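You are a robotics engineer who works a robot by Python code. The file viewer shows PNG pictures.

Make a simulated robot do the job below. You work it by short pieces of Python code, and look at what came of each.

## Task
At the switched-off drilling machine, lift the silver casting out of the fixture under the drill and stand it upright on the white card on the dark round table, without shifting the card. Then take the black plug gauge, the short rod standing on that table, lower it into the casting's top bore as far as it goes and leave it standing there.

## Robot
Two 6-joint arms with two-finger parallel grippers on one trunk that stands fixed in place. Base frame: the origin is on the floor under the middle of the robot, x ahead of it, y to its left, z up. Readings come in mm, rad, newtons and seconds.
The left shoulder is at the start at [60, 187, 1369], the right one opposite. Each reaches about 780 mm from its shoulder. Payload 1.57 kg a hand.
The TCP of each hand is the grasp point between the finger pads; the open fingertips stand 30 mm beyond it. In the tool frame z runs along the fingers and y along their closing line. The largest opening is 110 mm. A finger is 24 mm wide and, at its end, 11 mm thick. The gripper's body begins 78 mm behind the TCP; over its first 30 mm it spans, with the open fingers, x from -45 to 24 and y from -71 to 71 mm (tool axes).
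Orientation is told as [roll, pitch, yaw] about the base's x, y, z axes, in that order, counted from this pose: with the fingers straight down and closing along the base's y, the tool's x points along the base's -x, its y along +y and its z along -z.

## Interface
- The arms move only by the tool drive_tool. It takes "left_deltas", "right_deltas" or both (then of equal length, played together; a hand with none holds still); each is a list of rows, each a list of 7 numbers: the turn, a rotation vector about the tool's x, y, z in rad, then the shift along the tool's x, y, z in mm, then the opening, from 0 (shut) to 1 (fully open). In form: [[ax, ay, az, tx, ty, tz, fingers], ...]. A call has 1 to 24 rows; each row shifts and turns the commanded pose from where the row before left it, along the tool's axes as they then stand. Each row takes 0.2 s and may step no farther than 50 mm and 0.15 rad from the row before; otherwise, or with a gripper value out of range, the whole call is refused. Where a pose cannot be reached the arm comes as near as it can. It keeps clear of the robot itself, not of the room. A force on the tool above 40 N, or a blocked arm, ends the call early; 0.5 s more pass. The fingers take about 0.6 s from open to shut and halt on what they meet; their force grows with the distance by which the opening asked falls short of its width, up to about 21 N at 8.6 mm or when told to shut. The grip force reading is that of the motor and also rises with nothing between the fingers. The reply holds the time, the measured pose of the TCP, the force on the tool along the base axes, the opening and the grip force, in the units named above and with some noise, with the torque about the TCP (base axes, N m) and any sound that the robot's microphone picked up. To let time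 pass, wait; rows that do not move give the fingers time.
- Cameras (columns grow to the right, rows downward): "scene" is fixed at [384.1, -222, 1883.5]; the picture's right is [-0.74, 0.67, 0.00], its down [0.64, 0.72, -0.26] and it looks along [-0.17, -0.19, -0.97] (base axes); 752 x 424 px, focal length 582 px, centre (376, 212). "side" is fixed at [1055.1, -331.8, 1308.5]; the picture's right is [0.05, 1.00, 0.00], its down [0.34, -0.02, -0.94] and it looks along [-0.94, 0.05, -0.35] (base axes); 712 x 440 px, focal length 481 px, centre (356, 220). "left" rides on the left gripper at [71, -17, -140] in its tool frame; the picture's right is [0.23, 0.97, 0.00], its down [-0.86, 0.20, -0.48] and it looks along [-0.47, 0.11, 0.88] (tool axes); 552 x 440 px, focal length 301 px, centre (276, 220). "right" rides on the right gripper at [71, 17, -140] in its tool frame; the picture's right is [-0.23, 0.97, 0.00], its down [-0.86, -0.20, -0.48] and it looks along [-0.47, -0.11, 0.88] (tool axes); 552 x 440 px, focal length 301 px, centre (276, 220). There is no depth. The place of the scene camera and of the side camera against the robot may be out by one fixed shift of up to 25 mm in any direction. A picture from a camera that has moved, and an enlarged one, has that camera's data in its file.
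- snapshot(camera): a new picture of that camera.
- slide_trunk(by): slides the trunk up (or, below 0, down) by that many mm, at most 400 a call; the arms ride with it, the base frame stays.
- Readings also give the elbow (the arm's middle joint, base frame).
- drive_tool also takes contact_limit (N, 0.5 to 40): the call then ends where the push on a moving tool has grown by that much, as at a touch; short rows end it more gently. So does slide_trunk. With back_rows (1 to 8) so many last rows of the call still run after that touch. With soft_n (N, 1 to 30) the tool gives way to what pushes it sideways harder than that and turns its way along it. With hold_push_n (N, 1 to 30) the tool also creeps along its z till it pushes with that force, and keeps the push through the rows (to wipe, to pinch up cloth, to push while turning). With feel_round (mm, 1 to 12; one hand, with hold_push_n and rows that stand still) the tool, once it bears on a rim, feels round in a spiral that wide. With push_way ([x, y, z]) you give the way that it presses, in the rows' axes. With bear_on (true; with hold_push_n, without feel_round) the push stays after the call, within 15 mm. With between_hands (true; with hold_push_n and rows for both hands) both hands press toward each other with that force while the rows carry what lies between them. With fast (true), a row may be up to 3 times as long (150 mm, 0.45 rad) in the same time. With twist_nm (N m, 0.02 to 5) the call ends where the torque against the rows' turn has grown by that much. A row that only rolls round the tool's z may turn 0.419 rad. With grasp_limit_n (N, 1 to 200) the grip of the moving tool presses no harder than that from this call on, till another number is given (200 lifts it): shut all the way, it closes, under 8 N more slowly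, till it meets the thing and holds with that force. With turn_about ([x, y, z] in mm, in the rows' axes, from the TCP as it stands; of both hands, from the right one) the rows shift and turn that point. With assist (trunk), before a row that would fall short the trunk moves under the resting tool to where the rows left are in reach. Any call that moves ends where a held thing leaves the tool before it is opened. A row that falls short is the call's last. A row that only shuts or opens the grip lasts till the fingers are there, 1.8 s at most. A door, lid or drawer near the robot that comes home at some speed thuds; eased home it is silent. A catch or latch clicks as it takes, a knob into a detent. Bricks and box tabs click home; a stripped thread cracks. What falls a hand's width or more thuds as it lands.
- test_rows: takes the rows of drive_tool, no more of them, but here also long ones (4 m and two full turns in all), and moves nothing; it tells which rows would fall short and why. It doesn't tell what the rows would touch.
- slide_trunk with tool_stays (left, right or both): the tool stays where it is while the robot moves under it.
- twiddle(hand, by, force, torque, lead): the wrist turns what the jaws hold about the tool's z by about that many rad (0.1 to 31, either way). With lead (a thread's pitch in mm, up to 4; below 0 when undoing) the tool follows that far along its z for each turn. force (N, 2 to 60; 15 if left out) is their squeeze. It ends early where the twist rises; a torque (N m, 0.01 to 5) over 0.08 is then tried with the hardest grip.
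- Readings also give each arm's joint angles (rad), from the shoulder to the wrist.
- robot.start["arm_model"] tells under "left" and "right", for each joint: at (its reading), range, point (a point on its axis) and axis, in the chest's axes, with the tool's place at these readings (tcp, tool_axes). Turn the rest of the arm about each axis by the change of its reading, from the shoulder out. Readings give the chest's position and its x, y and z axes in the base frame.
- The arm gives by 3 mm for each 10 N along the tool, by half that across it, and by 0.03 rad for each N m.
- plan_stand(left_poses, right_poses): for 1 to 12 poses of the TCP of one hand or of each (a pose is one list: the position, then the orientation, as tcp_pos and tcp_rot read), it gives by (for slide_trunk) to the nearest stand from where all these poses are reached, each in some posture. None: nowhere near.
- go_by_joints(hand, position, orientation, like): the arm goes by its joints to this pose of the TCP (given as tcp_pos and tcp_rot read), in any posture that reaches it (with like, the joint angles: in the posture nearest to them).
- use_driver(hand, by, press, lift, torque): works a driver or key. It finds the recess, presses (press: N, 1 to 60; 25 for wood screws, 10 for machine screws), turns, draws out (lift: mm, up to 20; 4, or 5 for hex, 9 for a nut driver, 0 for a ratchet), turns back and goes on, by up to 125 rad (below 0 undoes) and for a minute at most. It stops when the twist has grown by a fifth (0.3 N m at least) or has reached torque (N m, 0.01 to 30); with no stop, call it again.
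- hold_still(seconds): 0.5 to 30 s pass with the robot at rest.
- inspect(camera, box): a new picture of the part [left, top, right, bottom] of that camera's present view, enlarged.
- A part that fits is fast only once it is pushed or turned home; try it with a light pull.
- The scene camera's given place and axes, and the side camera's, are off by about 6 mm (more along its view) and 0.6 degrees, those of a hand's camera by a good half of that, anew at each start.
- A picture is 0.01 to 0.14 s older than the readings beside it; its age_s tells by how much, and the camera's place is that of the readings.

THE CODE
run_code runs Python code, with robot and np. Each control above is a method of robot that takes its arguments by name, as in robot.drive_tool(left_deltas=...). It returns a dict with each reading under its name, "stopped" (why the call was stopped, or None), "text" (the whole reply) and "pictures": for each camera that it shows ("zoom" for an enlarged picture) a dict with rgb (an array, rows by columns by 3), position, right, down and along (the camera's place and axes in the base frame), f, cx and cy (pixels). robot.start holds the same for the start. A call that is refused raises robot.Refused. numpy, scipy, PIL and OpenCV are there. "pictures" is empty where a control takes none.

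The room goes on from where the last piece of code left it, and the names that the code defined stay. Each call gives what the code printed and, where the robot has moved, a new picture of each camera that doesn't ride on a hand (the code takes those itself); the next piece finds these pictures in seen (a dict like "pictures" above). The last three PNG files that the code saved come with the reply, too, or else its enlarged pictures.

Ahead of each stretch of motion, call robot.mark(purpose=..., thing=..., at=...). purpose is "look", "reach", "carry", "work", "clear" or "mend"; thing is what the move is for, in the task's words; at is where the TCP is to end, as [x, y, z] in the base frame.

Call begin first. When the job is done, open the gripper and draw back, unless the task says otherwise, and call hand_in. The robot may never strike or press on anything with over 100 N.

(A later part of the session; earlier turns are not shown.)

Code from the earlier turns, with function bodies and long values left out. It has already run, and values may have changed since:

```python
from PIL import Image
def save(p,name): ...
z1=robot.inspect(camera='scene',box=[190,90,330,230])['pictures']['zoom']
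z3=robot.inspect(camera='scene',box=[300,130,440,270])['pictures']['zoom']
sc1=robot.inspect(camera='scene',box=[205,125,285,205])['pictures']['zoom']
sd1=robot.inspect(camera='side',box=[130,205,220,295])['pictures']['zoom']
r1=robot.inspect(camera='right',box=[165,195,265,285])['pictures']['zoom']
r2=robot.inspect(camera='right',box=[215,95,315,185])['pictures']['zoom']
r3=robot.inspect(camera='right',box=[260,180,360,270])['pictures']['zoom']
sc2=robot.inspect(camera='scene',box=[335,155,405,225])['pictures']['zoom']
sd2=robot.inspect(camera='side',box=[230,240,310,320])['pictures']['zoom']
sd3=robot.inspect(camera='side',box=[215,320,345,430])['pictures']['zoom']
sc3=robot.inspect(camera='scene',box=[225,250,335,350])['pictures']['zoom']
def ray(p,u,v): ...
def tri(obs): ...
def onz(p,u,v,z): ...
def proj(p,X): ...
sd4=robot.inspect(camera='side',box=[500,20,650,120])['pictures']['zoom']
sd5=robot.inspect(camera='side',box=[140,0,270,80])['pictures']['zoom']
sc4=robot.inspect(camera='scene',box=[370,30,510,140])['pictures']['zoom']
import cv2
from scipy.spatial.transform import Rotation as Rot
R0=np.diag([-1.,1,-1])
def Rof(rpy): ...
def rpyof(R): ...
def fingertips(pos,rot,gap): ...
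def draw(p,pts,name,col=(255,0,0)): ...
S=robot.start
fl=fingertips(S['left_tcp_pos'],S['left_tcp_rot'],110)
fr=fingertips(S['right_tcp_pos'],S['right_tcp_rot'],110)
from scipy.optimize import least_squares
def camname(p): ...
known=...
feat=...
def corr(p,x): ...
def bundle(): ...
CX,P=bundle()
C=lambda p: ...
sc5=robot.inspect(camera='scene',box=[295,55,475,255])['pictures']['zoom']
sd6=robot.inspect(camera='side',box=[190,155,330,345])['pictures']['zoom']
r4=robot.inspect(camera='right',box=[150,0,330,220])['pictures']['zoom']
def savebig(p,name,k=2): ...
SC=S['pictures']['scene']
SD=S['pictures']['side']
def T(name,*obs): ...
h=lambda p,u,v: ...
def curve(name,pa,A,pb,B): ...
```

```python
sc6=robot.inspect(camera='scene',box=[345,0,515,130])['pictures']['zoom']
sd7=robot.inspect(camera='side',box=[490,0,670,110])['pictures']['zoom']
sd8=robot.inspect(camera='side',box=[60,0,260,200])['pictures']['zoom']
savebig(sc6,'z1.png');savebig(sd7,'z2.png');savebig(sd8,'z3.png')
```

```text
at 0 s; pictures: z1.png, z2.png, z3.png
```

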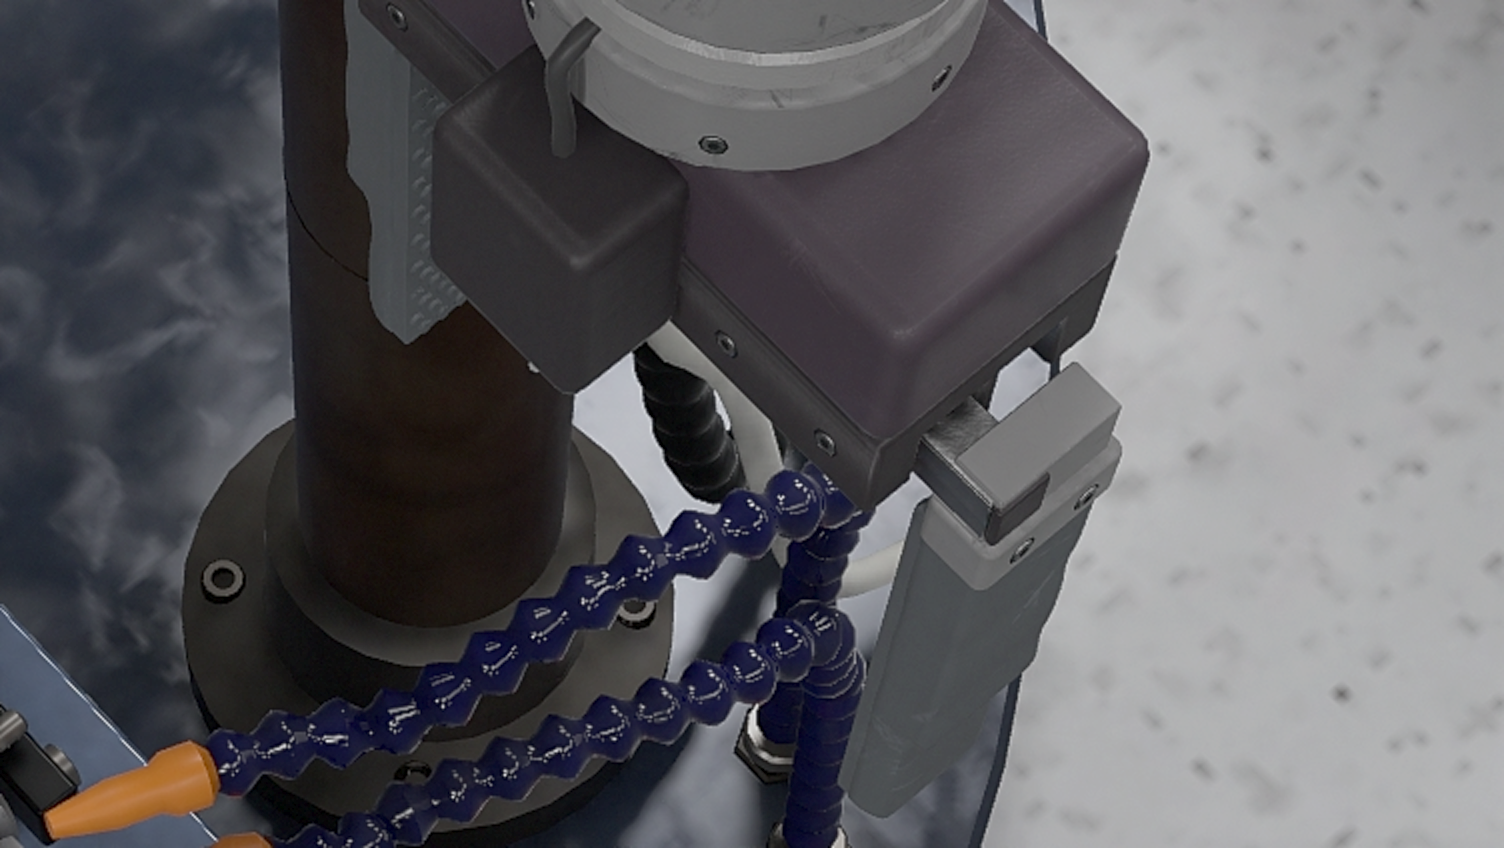

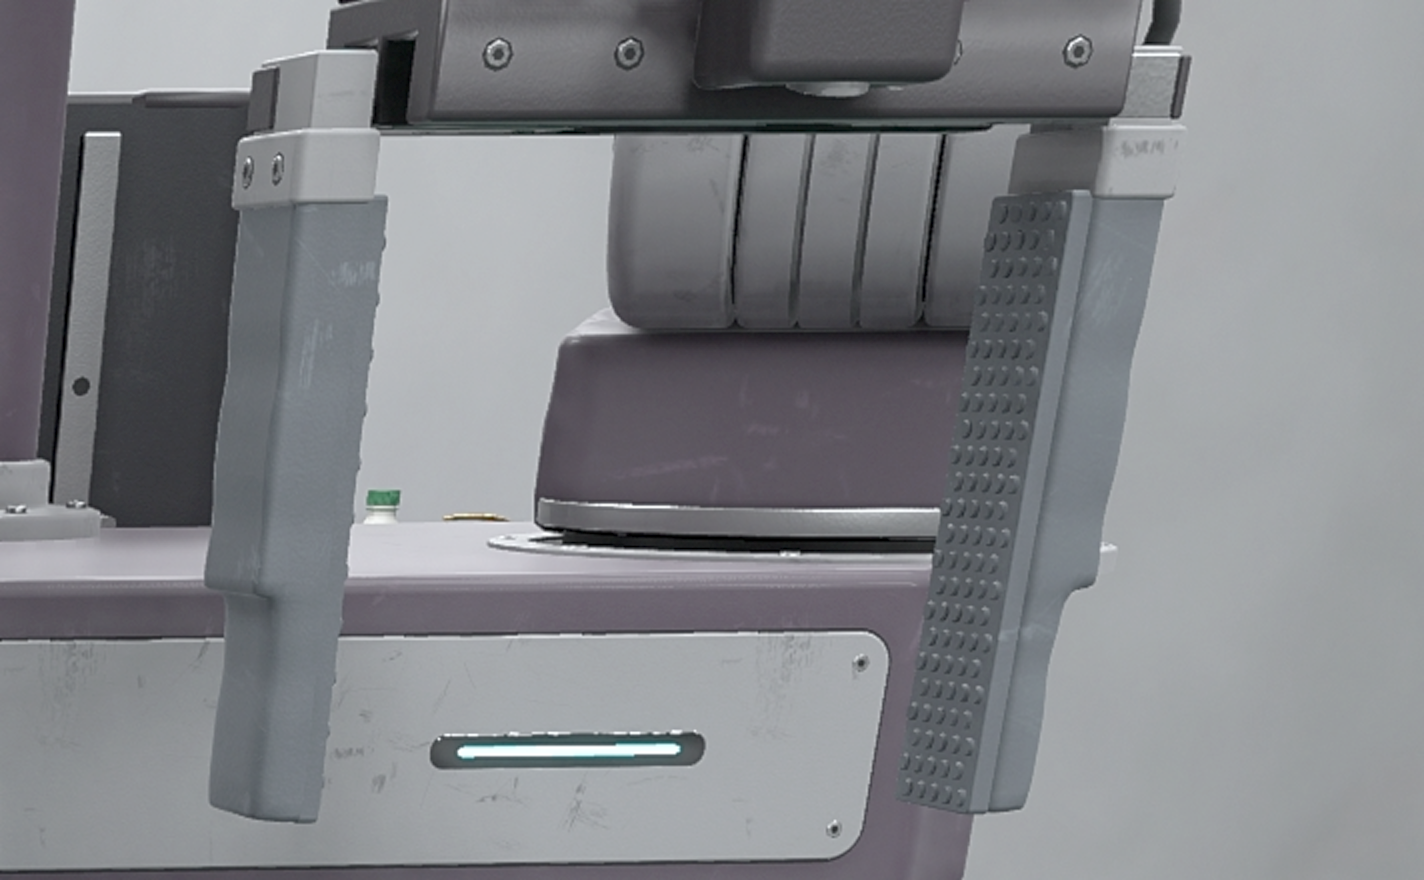

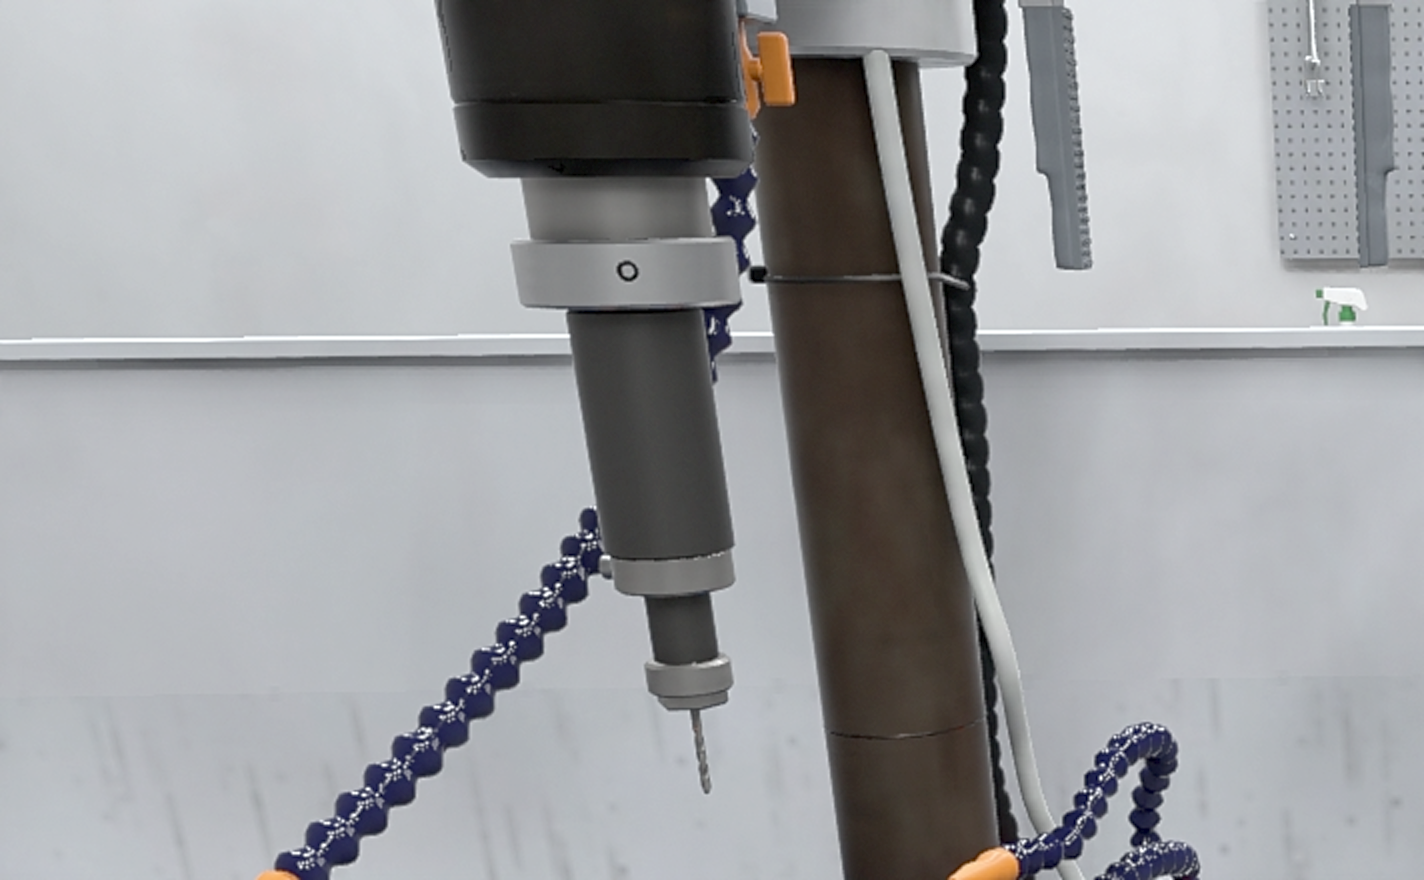

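```python
def onx(p,u,v,x):
    o,d=ray(p,u,v);return (o+d*(x-o[0])/d[0]).round(1)
def ony(p,u,v,y):
    o,d=ray(p,u,v);return (o+d*(y-o[1])/d[1]).round(1)
for n,(u,v) in dict(tip=(707,793),nutb=(728,698),nut=(732,685),nutt=(731,658),nutl=(645,665),shaft=(712,597),ringb=(735,580),ringl=(615,587),qb=(734,545),qt=(704,310),colb=(741,300),coll=(519,303),colt=(737,238),headb=(752,165),headl=(463,160),headt=(738,0)).items():
    print(n,onx(C(sd8),u/2,v/2,336))
print('gray head corners on y=-530/-520:',[ (ony(C(SC),u,v,-530),ony(C(SC),u,v,-545)) for u,v in [(92,87),(113,68),(214,20),(150,75),(195,55)]])
print('collar col',onx(C(sd8),978/2,55/2,50),onx(C(sd8),985/2,725/2,50),onx(C(sd8),828/2,735/2,50))
print('col base',onz(C(sc5),735/2,160/2,835),onz(C(r4),265/2,225/2,835))
T('white cable bend',h(sd8,878,55),h(r4,145,290))
# casting details
for n,(u,v) in dict(rimL=(257,147),rimR=(412,147),rimT=(334,75),rimB=(334,219),inL=(273,147),inR=(395,147)).items(): print(n,onz(C(sc1),u,v,1057.6))
T('small boss',(sc1,440,172),(r1,266,258))
T('low screw',(r1,289,208),(sc1,468,205))
print('low block top',onz(C(r1),256,232,1028),onz(C(r1),322,220,1028),onz(C(r1),330,238,1028))
print('upper block',onz(C(r1),250,284,1054),onz(C(r1),326,268,1054),onz(C(r1),338,322,1054),onz(C(r1),283,335,1054))
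for n,(u,v) in dict(ubl=(376,88),ubr=(446,90),ubb=(448,152),lbt=(382,165),lbb=(450,222)).items(): print(n,onx(C(sd1),u,v,342.5))
for n,(u,v) in dict(b1top=(272,163),b1bot=(274,212),b1l=(250,187),b1r=(298,188)).items(): print(n,onx(C(sd1),u,v,370.2))
print('bore floor', [onz(C(sc1),355,180,z) for z in (1030,1020,1010,1000)])
print('gauge',onz(C(sc2),329,152,924),onz(C(sc2),392,152,924),[ (z,onz(C(sc2),363,238,z)) for z in (840,845,850)],onz(C(sc2),317,238,845),onz(C(sc2),410,238,845),onz(C(sc2),364,298,822))
print('plate edge',onz(C(sc2),443,51,912),onz(C(sc2),0,418,912),onz(C(r2),198,91,912),onz(C(r2),280,420,912))
print('plate side',onx(C(sd6),630/2,795/2,420),onx(C(sd6),632/2,848/2,420), onz(C(sc3),298,62,912))
print('wall far', ony(C(SD),413,238,-295),ony(C(SD),377,393,-295),ony(C(SD),349,84,-295))
```

```text
tip [ 336.  -601.7 1122.1]
nutb [ 336.  -589.8 1155.5]
nut [ 336.  -587.8 1159.9]
nutt [ 336.  -586.8 1169.2]
nutl [ 336.  -615.9 1167.3]
shaft [ 336.  -590.2 1190. ]
ringb [ 336.  -581.8 1195.6]
ringl [ 336.  -621.6 1193.9]
qb [ 336.  -580.4 1207.3]
qt [ 336.  -579.4 1282.2]
colb [ 336.  -567.2 1285.1]
coll [ 336.  -637.2 1284.9]
colt [ 336.  -565.8 1303.9]
headb [ 336.  -558.2 1325.6]
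headl [ 336.  -646.9 1327.6]
headt [ 336.  -555.8 1372.9]
gray head corners on y=-530/-520: [(array([ 413.2, -530. , 1478.1]), array([ 414.4, -545. , 1457.7])), (array([ 391.6, -530. , 1481.8]), array([ 391.7, -545. , 1461.5])), (array([ 302. , -530. , 1455.8]), array([ 297.7, -545. , 1434.3])), (array([ 372.3, -530. , 1446.9]), array([ 371.5, -545. , 1424.9])), (array([ 330.9, -530. , 1431.8]), array([ 328. , -545. , 1409.1]))]
collar col [  50.  -543.9 1372.6] [  50.  -570.9 1075.9] [  50.  -646.  1072.3]
col base [  29.  -613.1  835. ] [  28.  -606.6  835. ]
white cable bend [  80.3 -522.4 1349.4] [58.9, 58.9]
rimL [ 351.8 -616.5 1057.6]
rimR [ 318.6 -587.1 1057.6]
rimT [ 321.7 -619.4 1057.6]
rimB [ 348.8 -584.7 1057.6]
inL [ 348.4 -613.5 1057.6]
inR [ 322.2 -590.3 1057.6]
small boss [ 316.3 -580.5 1045.7] [0.3, 0.3]
low screw [ 314.2 -577.1 1019.2] [1.0, 1.0]
low block top [ 315.7 -587.  1028. ] [ 316.3 -563.4 1028. ] [ 323.9 -563.  1028. ]
upper block [ 319.8 -585.3 1054. ] [ 319.5 -559.  1054. ] [ 341.2 -561.8 1054. ] [ 342.1 -581.4 1054. ]
ubl [ 342.5 -581.1 1054.2]
ubr [ 342.5 -559.1 1053. ]
ubb [ 342.5 -561.1 1031.6]
lbt [ 342.5 -582.7 1027.6]
lbb [ 342.5 -563.5 1006.9]
b1top [ 370.2 -606.6 1040.4]
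b1bot [ 370.2 -608.4 1023.8]
b1l [ 370.2 -614.5 1032.5]
b1r [ 370.2 -599.9 1031.8]
bore floor [array([ 335.3, -602. , 1030. ]), array([ 334.7, -606.4, 1020. ]), array([ 334. , -610.7, 1010. ]), array([ 333.4, -615.1, 1000. ])]
gauge [ 194.7 -477.7  924. ] [ 181.1 -465.7  924. ] [(840, array([ 188.3, -471.4,  840. ])), (845, array([ 189.3, -470.2,  845. ])), (850, array([ 190.2, -469. ,  850. ]))] [ 199.9 -479.6  845. ] [ 178.4 -460.6  845. ] [ 197.7 -460.5  822. ]
plate edge [ 146.7 -482.1  912. ] [ 315.1 -483.   912. ] [ 146.7 -482.1  912. ] [ 272.9 -484.2  912. ]
plate side [ 420.  -482.   912.1] [ 420.  -483.1  891.7] [ 419.3 -480.5  912. ]
wall far [ 826.7 -295.  1221.3] [ 634.1 -295.   959.3] [-222.3 -295.  1217. ]
at 0 s; pictures: none, as the robot has not moved
```

```python
from scipy.spatial.transform import Slerp
from scipy.interpolate import CubicSpline,PchipInterpolator
def Rht(head,tilt):
    return Rot.from_euler('z',head,degrees=True).as_matrix()@Rot.from_euler('y',-tilt,degrees=True).as_matrix()@R0
AM=S['arm_model']['right'];CH=np.array(S['chest position']);CA=np.array(S['chest axes']).T
def fk(q):
    R=np.eye(3);t=np.zeros(3);pts=[]
    for i in range(7):
        p=np.array(AM['point'][i]);a=np.array(AM['axis'][i]);pts.append(R@p+t)
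        Ri=Rot.from_rotvec(a*(q[i]-AM['at'][i])).as_matrix()
        t=R@(p-Ri@p)+t;R=R@Ri
    return CA@(R@np.array(AM['tcp'])+t)+CH,CA@R@np.array(AM['tool_axes']).T,np.array(pts)@CA.T+CH
def ik(p,R,q0):
    idx=[0,1,3,4,5,6]
    def f(x):
        q=np.zeros(7);q[idx]=x;pp,RR,_=fk(q)
        return np.r_[pp-p,200*Rot.from_matrix(RR@R.T).as_rotvec()]
    s=least_squares(f,np.array(q0)[idx]);q=np.zeros(7);q[idx]=s.x
    return q,np.linalg.norm(s.fun)
def rows_from(p0,R0_,poses,grips):
    rows=[];p,R=np.array(p0,float),R0_
    for (pn,Rn),g in zip(poses,grips):
        rows.append([*map(float,Rot.from_matrix(R.T@Rn).as_rotvec()),*map(float,R.T@(pn-p)),float(g)]);p,R=pn,Rn
    return rows
def ease(n):
    t=np.arange(1,n+1)/n;return 0.75*(t*t*(3-2*t))+0.25*t
Rg=Rht(-90,40)
tipc=np.array([335.3,-607.4,1047.0]);Pg=tipc-30*Rg[:,2];Ppre=Pg-60*Rg[:,2]
print(Rg.round(2),Pg,Ppre)
q=np.array(AM['at'])
Rp=Rht(-28,40);Pp=np.array([439.4,-426,913.6])+Rp@Rg.T@(Pg-P['bore'])
Rq=Rht(-90,20);Pq=np.array([188,-462,906.])
for n,p,R in [('pre',Ppre,Rg),('g',Pg,Rg),('place',Pp,Rp),('gpre',Pq-90*Rq[:,2],Rq),('gauge',Pq,Rq),('ins',Pq+[251,46,64],Rq),('ins2',Pq+[251,46,64],Rht(-60,20))]:
    q,e=ik(p,R,q);print(n,p.round(1),q.round(2),round(e,2),'elbow',fk(q)[2][3].round(),'wrist',fk(q)[2][5].round())
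p0=np.array(S['right_tcp_pos']);Rs=Rof(S['right_tcp_rot'])
n=18;s=ease(n)
poses=[(p0+(Ppre-p0)*t+np.array([0,25,0])*np.sin(np.pi*t),Rht(-90*t,40*t)) for t in s]
rows1=rows_from(p0,Rs,poses,1+(62/110-1)*s)
print(np.abs(np.linalg.norm(np.array(rows1)[:,:3],axis=1)).max())
q=np.array(AM['at'])
for p,R in poses[::2]:
    q,e=ik(p,R,q);print(p.round(),q.round(2),fk(q)[2][5].round())
print(robot.test_rows(right_deltas=rows1)['text'])
print(robot.test_rows(right_deltas=[[0,0,1.5,0,-600,100,1]])['text'])
print(robot.test_rows(right_deltas=[[0,0,0,0,-600,100,1],[0,0,1.5,0,0,0,1]])['text'])
print(robot.test_rows(right_deltas=[[0,0,1.5,0,0,0,1],[0,0,0,0,-600,100,1]])['text'])
```

```text
[[-0.    1.    0.  ]
 [ 0.77  0.   -0.64]
 [-0.64  0.   -0.77]] [ 335.3        -588.11637171 1069.98133329] [ 335.3        -549.54911513 1115.94399988]
pre [ 335.3 -549.5 1115.9] [ 0.64  0.85  0.    1.99  1.31 -0.56 -0.47] 0.0 elbow [ 249. -329. 1532.] wrist [ 335. -393. 1302.]
g [ 335.3 -588.1 1070. ] [ 0.73  1.03  0.    1.81  1.21 -0.54 -0.44] 0.0 elbow [ 256. -362. 1486.] wrist [ 335. -432. 1256.]
place [ 427.1 -419.6  926. ] [ 0.61  1.46  0.    1.84 -0.1  -0.86 -0.03] 0.0 elbow [ 296. -351. 1366.] wrist [ 289. -346. 1112.]
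gpre [ 188.  -431.2  990.6] [ 0.9   1.12  0.    2.42  0.34 -0.7   0.38] 0.0 elbow [ 229. -400. 1464.] wrist [ 188. -348. 1219.]
gauge [ 188. -462.  906.] [ 0.98  1.41  0.    2.09  0.31 -0.68  0.32] 0.0 elbow [ 220. -426. 1381.] wrist [ 188. -379. 1134.]
ins [ 439. -416.  970.] [ 0.37  1.27  0.    1.49  2.19 -0.4  -1.05] 0.0 elbow [ 324. -289. 1420.] wrist [ 439. -333. 1198.]
ins2 [ 439. -416.  970.] [ 0.43  1.22  0.    1.68  1.33 -0.2  -0.74] 0.0 elbow [ 314. -305. 1435.] wrist [ 397. -344. 1198.]
0.13085369376488978
[ 145. -434. 1313.] [ 1.25 -0.02  0.    2.13  0.02  1.04 -1.23] [ 142. -434. 1556.]
[ 160. -437. 1298.] [ 1.24  0.    0.    2.16  0.07  0.94 -1.13] [ 144. -435. 1540.]
[ 182. -443. 1275.] [ 1.22  0.04  0.    2.23  0.16  0.78 -1.  ] [ 148. -431. 1515.]
[ 209. -452. 1247.] [ 1.17  0.1   0.    2.31  0.28  0.54 -0.85] [ 159. -421. 1483.]
[ 238. -467. 1217.] [ 1.07  0.2   0.    2.39  0.42  0.24 -0.69] [ 180. -408. 1445.]
[ 268. -487. 1186.] [ 0.94  0.36  0.    2.39  0.53 -0.07 -0.46] [ 212. -396. 1405.]
[ 294. -510. 1158.] [ 0.81  0.54  0.    2.31  0.81 -0.31 -0.41] [ 253. -389. 1365.]
[ 316. -531. 1136.] [ 0.71  0.7   0.    2.17  1.06 -0.45 -0.41] [ 295. -389. 1332.]
[ 331. -546. 1120.] [ 0.66  0.82  0.    2.03  1.26 -0.54 -0.45] [ 326. -392. 1308.]
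every row is in reach
right hand would fall short: row 1 (row 1: the arm is stretched; short by 335.0 mm and 0.82 rad; no clear posture reaches the last pose from here; with assist the robot looks for a place from which the rows are in reach)
right hand would fall short: row 1, 2 (row 1: the arm is stretched; short by 335.0 mm and 0.0 rad; no clear posture reaches the last pose from here; with assist the robot looks for a place from which the rows are in reach)
right hand would fall short: row 2 (row 2: joint 1 at its end (1 is at the shoulder); short by 300.0 mm and 0.0 rad; no clear posture reaches the last pose from here; with assist the robot looks for a place from which the rows are in reach)
at 0 s; pictures: scene, side
```

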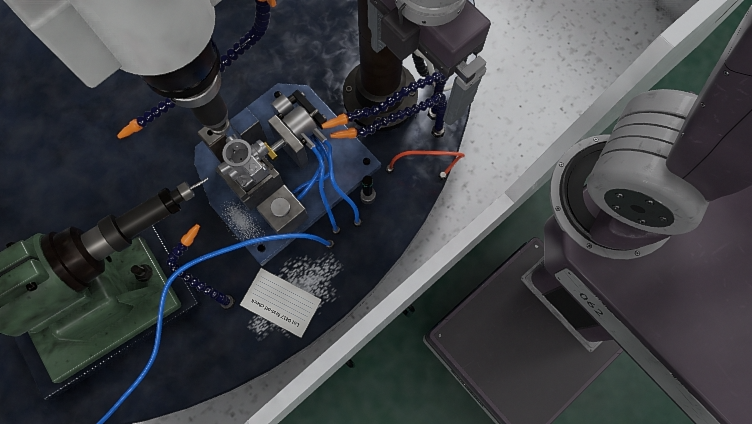

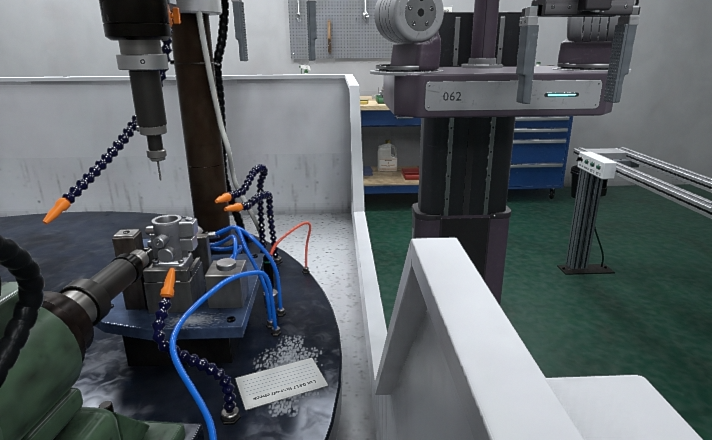

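```python
q=np.array([0.73,1.03,0,1.81,1.21,-0.54,-0.44]);ok=True
for b,hd in [((335,-560,1085),-90),((350,-510,1100),-80),((385,-455,1100),-58),((425,-426,1075),-36),((439,-426,1020),-30),((439,-426,960),-30),((439,-426,913),-30)]:
    R=Rht(hd,40);p=np.array(b)+R@Rg.T@(Pg-P['bore']);q,e=ik(p,R,q);print(b,q.round(2));ok&=q[5]>-0.93
R=Rht(-30,40);q,e=ik(p-50*R[:,2],R,q);print('retreat',q.round(2))
def show(r):
    print(r['stopped'],'t',r['time_s'],'pos',r['right_tcp_pos'],'rot',r['right_tcp_rot'],'F',r['right_force'],'M',r['right_ft_torque'],'gap',r['right_finger_gap'],'gf',r['right_grip_force'],'q',r['right_joint angles'],'chest',r['chest position'])
if ok:
    robot.mark(purpose='reach',thing='silver casting',at=Pg.round(1).tolist())
    r=robot.drive_tool(right_deltas=rows1);show(r);print(rpyof(Rg))
    cmdP,cmdR=poses[-1]
    ra=robot.snapshot(camera='right')['pictures']['right'];savebig(ra,'r.png')
    print({a:b for a,b in ra.items() if a!='rgb'},proj(ra,P['bore']))
```

```text
(335, -560, 1085) [ 0.64  0.91  0.    1.98  1.25 -0.58 -0.38]
(350, -510, 1100) [ 0.54  0.81  0.    2.17  1.03 -0.6  -0.22]
(385, -455, 1100) [ 0.48  0.78  0.    2.33  0.55 -0.67 -0.03]
(425, -426, 1075) [ 0.55  0.87  0.    2.3   0.08 -0.73  0.  ]
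(439, -426, 1020) [ 0.59  1.09  0.    2.15 -0.06 -0.79 -0.01]
(439, -426, 960) [ 0.59  1.3   0.    2.   -0.05 -0.85 -0.01]
(439, -426, 913) [ 0.59  1.47  0.    1.85 -0.05 -0.87 -0.01]
retreat [ 0.59  1.34  0.    2.09 -0.05 -0.99 -0.02]
None t 4.9 pos [337.1, -548.4, 1116.8] rot [-0.004, -0.699, -1.565] F [0.5, 0.1, 0.2] M [-0.01, -0.04, 0.02] gap 61.0 gf 0.0 q [0.635, 0.841, 0.0, 1.997, 1.316, -0.565, -0.469] chest [2.5, -1.4, 1369.3]
[-0.         -0.6981317  -1.57079633]
{'position': array([ 354. , -402.9, 1179.7]), 'right': array([ 0.9748, -0.1712,  0.1427]), 'down': array([-0.1952, -0.3474,  0.9172]), 'along': array([-0.1075, -0.922 , -0.372 ]), 'f': 301.0, 'cx': 276.0, 'cy': 220.0, 'age_s': 0.039} [274.0975781  168.94633024]
at 5 s; pictures: scene, side, r.png
```

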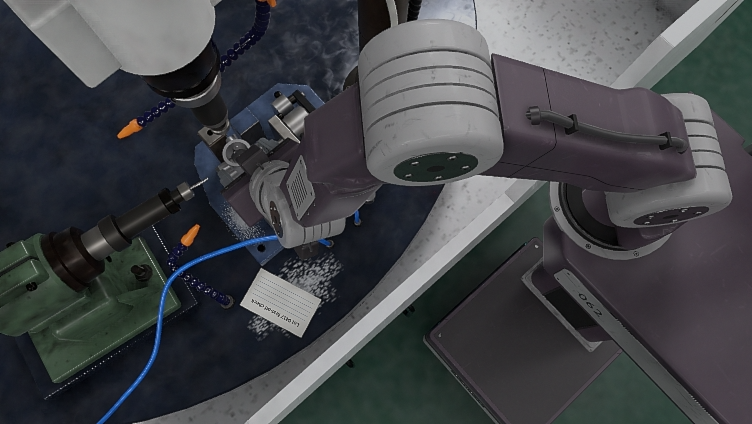

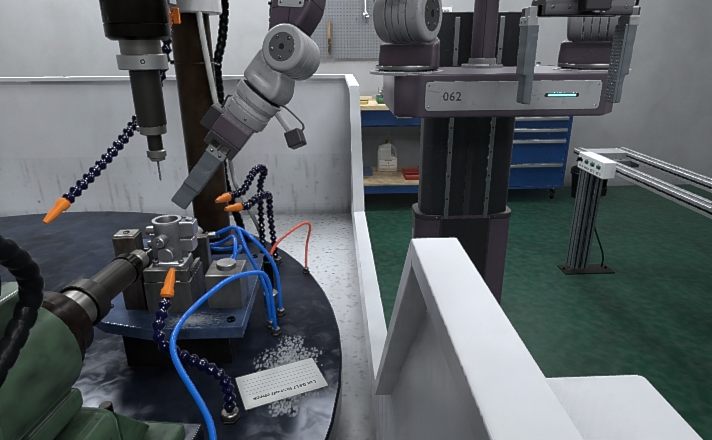

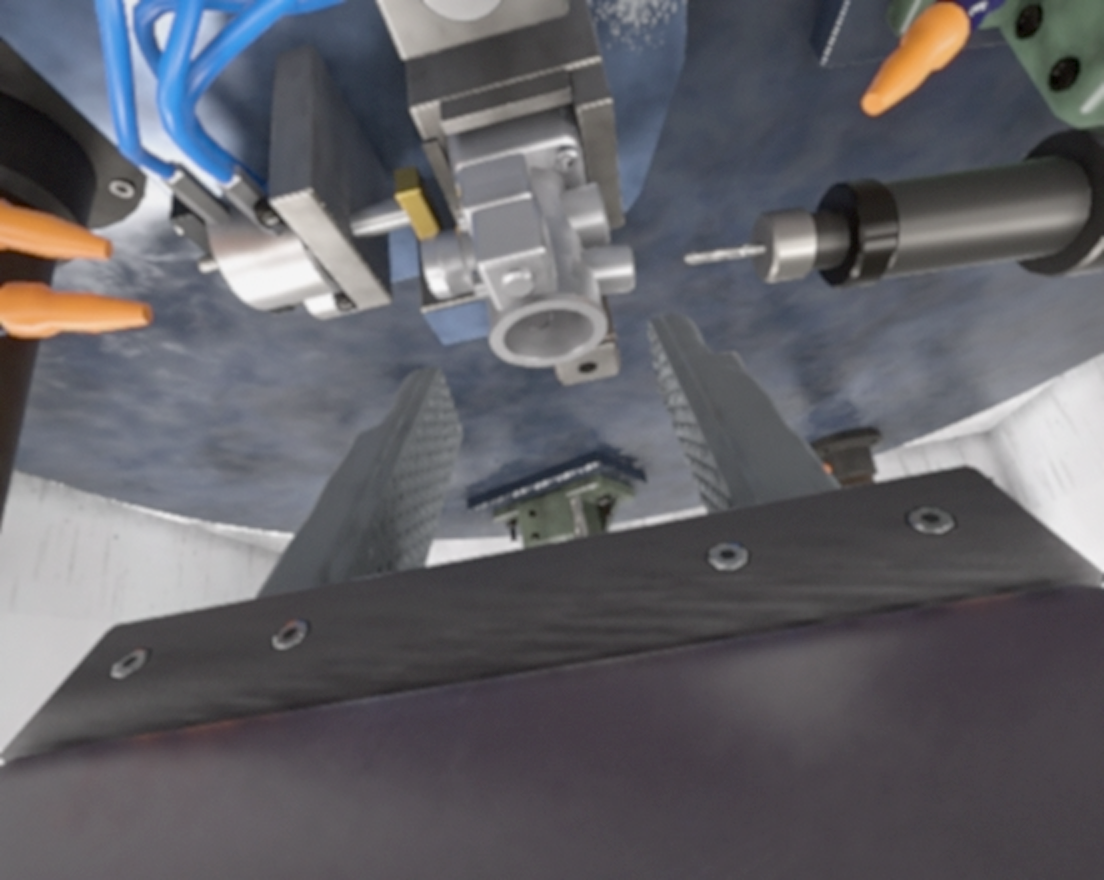

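```python
rA=r
ra1=robot.inspect(camera='right',box=[190,40,360,230])['pictures']['zoom']
sd9=robot.inspect(camera='side',box=[135,160,235,270])['pictures']['zoom']
sd10=robot.inspect(camera='side',box=[120,20,330,220])['pictures']['zoom']
fa=fingertips(r['right_tcp_pos'],r['right_tcp_rot'],r['right_finger_gap'])
def drawbig(p,pts,name,k=2):
    im=cv2.resize(p['rgb'],None,fx=k,fy=k,interpolation=cv2.INTER_CUBIC)
    im=(255*(im/255.)**0.8).astype(np.uint8)
    for q_ in proj(C(p),np.array(pts))*k:
        cv2.circle(im,(int(round(q_[0])),int(round(q_[1]))),3,(255,0,0),-1)
    Image.fromarray(im).save(name)
pts=np.vstack([fa,[P[k] for k in ('bore','plug','cscrew','post')]])
drawbig(ra1,pts,'z1.png');drawbig(sd9,pts,'z2.png');drawbig(sd10,np.vstack([pts,ra['position']]),'z3.png')
print(np.c_[pts,proj(C(ra1),pts)*2,proj(C(sd9),pts)*2].round(1))
```

```text
[[ 306.6 -577.  1101.7  355.9  822.4  707.1  218.8]
 [ 295.6 -577.  1101.7  279.3  838.7  722.5  203.3]
 [ 306.5 -558.6 1086.2  300.5  662.4  809.5  290.5]
 [ 295.5 -558.7 1086.2  219.6  680.6  823.5  274.2]
 [ 367.6 -576.8 1101.5  798.6  728.7  613.2  312.9]
 [ 378.6 -576.8 1101.4  881.9  711.   594.6  331.5]
 [ 367.5 -558.4 1086.   769.7  556.3  724.6  389.4]
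 [ 378.5 -558.4 1086.   858.2  536.3  707.8  409. ]
 [ 335.4 -602.  1057.6  547.5  594.6  565.3  477.7]
 [ 331.3 -568.9 1057.3  476.7  481.   741.7  468.1]
 [ 354.7 -582.6  996.6  587.9  194.3  677.3  798.5]
 [ 345.2 -663.1 1043.   636.8  673.4  241.9  572.5]]
at 5 s; pictures: z1.png, z2.png, z3.png
```

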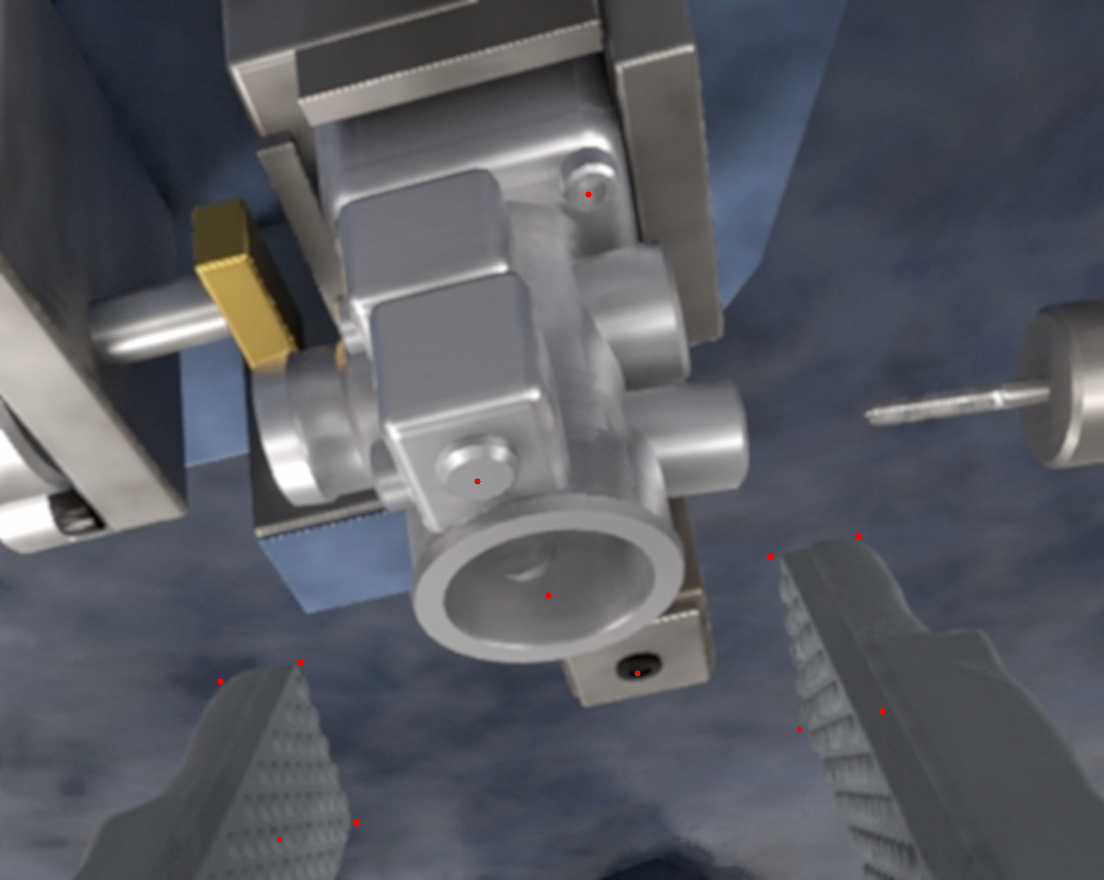

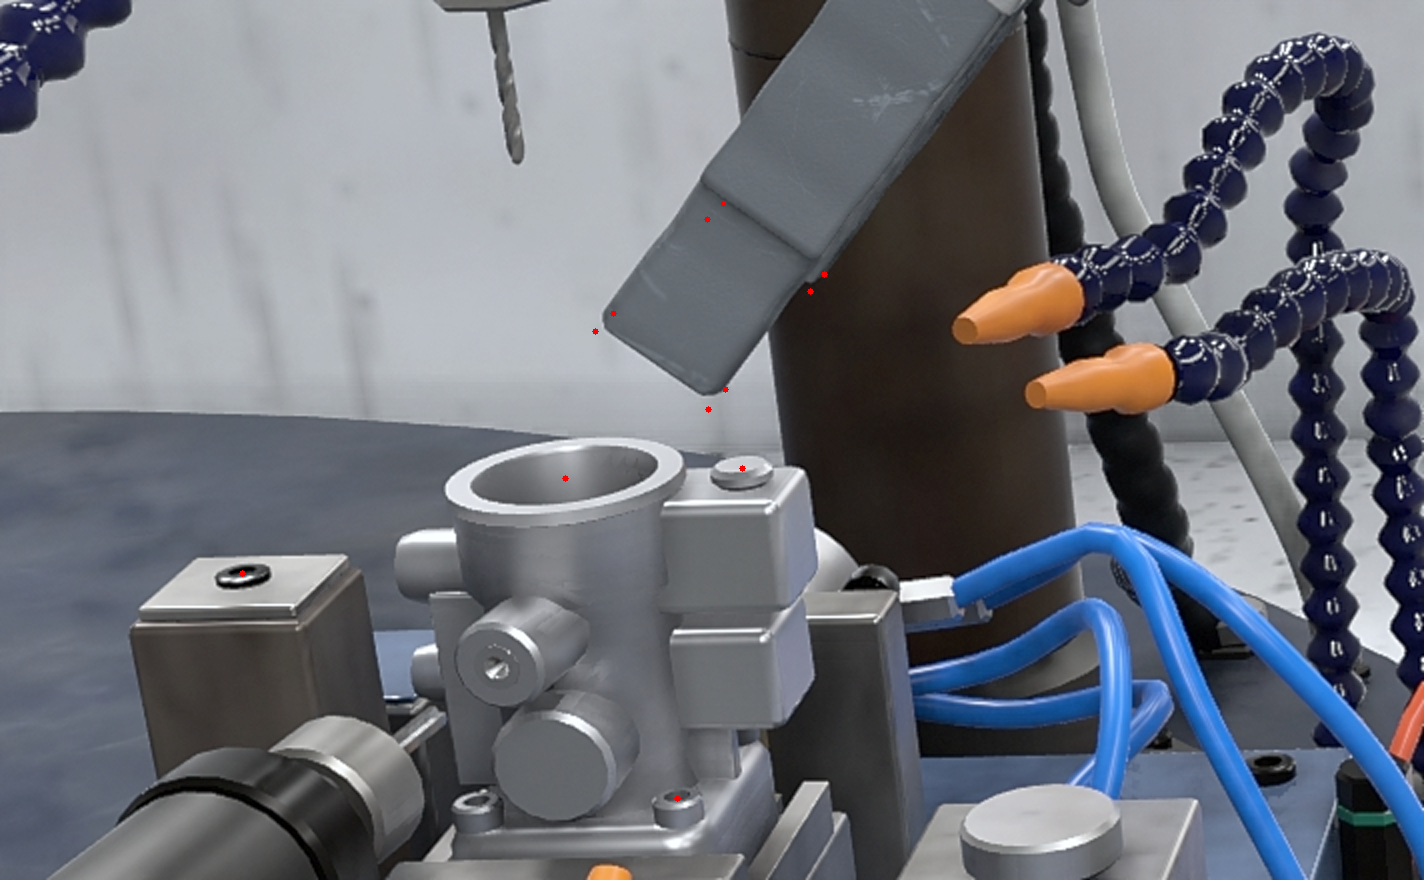

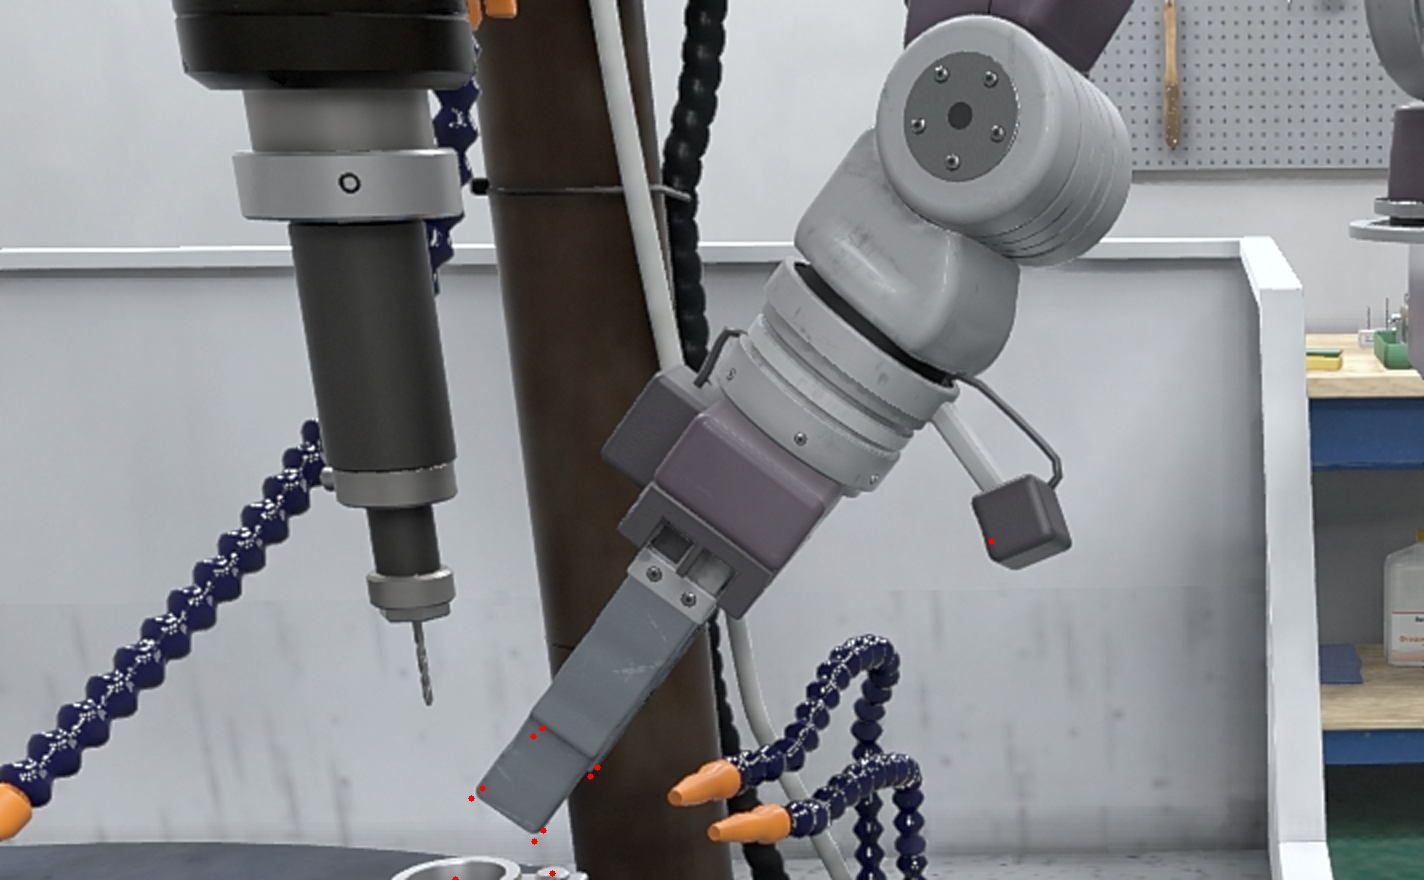

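```python
feat['bore'].append(h(ra1,549,587));feat['plug'].append(h(ra1,478,473));feat['cscrew'].append(h(ra1,590,187));feat['post'].append(h(ra1,639,668))
known+= [(ra1,fa[2],298/2,665/2),(ra1,fa[6],777/2,553/2),(sd9,fa[5],599/2,326/2),(sd9,fa[7],708/2,401/2)]
CX,P=bundle()
tipc=P['bore']+np.array([0,-5.4,-10.6]);Pg=tipc-30*Rg[:,2]
print(Pg)
def cur(r): return np.array(r['right_tcp_pos']),Rof(r['right_tcp_rot'])
def line(p0,Ra,p1,Rb,n):
    sl=Slerp([0,1],Rot.from_matrix([Ra,Rb]));s=np.clip(ease(n),0,1)
    return [(p0+(p1-p0)*t,sl(t).as_matrix()) for t in s]
pc,Rc=cur(r)
r=robot.drive_tool(right_deltas=rows_from(pc,Rc,line(pc,Rc,Pg,Rg,8),[61/110]*8),contact_limit=5);show(r)
rb1=robot.inspect(camera='right',box=[190,60,360,250])['pictures']['zoom']
sd11=robot.inspect(camera='side',box=[120,110,260,270])['pictures']['zoom']
savebig(rb1,'z1.png');savebig(sd11,'z2.png')
```

```text
cam [-1.2652 -0.6235  1.1169 -0.0044  0.0019 -0.0069  0.9315 -0.6561 -0.211  -0.     -0.0041  0.0043 -0.4228 -0.2268  5.647   0.0003  0.0004  0.0039  3.8701
 -4.8348  7.0622] cost 9.278032264291985 maxres 1.477832810410473
bore [ 335.6 -601.9 1056.8] [0.6 0.7 0.7] [[-0.4, 0.0], [0.5, 0.2], [-0.4, -0.6], [0.0, 0.8]]
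gtop [ 188.2 -471.8  923.9] [1.  0.7 1.1] [[-0.2, -0.0], [0.4, -0.0], [-0.7, -0.1]]
c1 [ 381.4 -380.4  822.9] [1.2 0.8 1.3] [[-0.5, -0.0], [0.4, 0.0], [0.3, 0.2]]
c2 [ 451.8 -352.9  822.4] [1.2 0.8 1.3] [[0.1, -0.1], [-0.7, -0.4], [-0.1, 0.2]]
c3 [ 498.5 -470.9  823.1] [1.1 0.9 1.3] [[0.0, -0.1], [-0.2, -0.6], [-0.2, 0.1]]
c4 [ 427.2 -498.8  822.5] [1.2 0.9 1.4] [[0.3, 0.1], [-0.2, -0.2]]
plug [ 331.4 -568.9 1056.6] [0.6 0.6 0.7] [[0.0, 0.1], [0.3, 0.2], [-0.6, 0.2], [0.1, 0.4]]
button [ 335.5 -516.6  981.7] [1.  0.7 0.9] [[0.2, -1.3], [0.3, 0.4], [0.4, 1.6]]
pcorner [ 147.2 -481.7  912.4] [1.1 0.9 2.8] [[0.1, 0.0], [-0.2, 0.1]]
pbolt [ 164.4 -501.3  915.6] [1.1 0.8 1.2] [[-0.0, 0.6], [1.4, -2.1], [-1.5, -0.4]]
pbolt2 [ 401.7 -502.2  916.4] [1.  0.7 1. ] [[-0.0, -0.8], [-0.1, -0.1], [-0.3, 0.3]]
fit1 [ 237.  -446.5  832.3] [1.3 0.7 1.4] [[0.4, -0.8], [0.1, 0.4], [1.4, 3.7]]
post [ 345.5 -663.  1042.2] [0.7 0.8 0.8] [[0.3, 0.3], [-0.4, -0.1], [-0.3, 0.4]]
cscrew [ 355.  -582.5  996.1] [0.7 0.7 0.8] [[0.2, 0.2], [-0.3, -0.2], [-0.1, -0.3]]
[ 335.59158475 -588.06229792 1069.22394325]
None t 8.0 pos [334.8, -588.3, 1070.5] rot [0.009, -0.695, -1.576] F [0.2, 0.0, -0.3] M [0.01, 0.0, 0.08] gap 61.0 gf 0.1 q [0.73, 1.023, 0.0, 1.831, 1.175, -0.539, -0.407] chest [2.5, -1.8, 1369.3]
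at 8 s; pictures: scene, side, z1.png, z2.png
```

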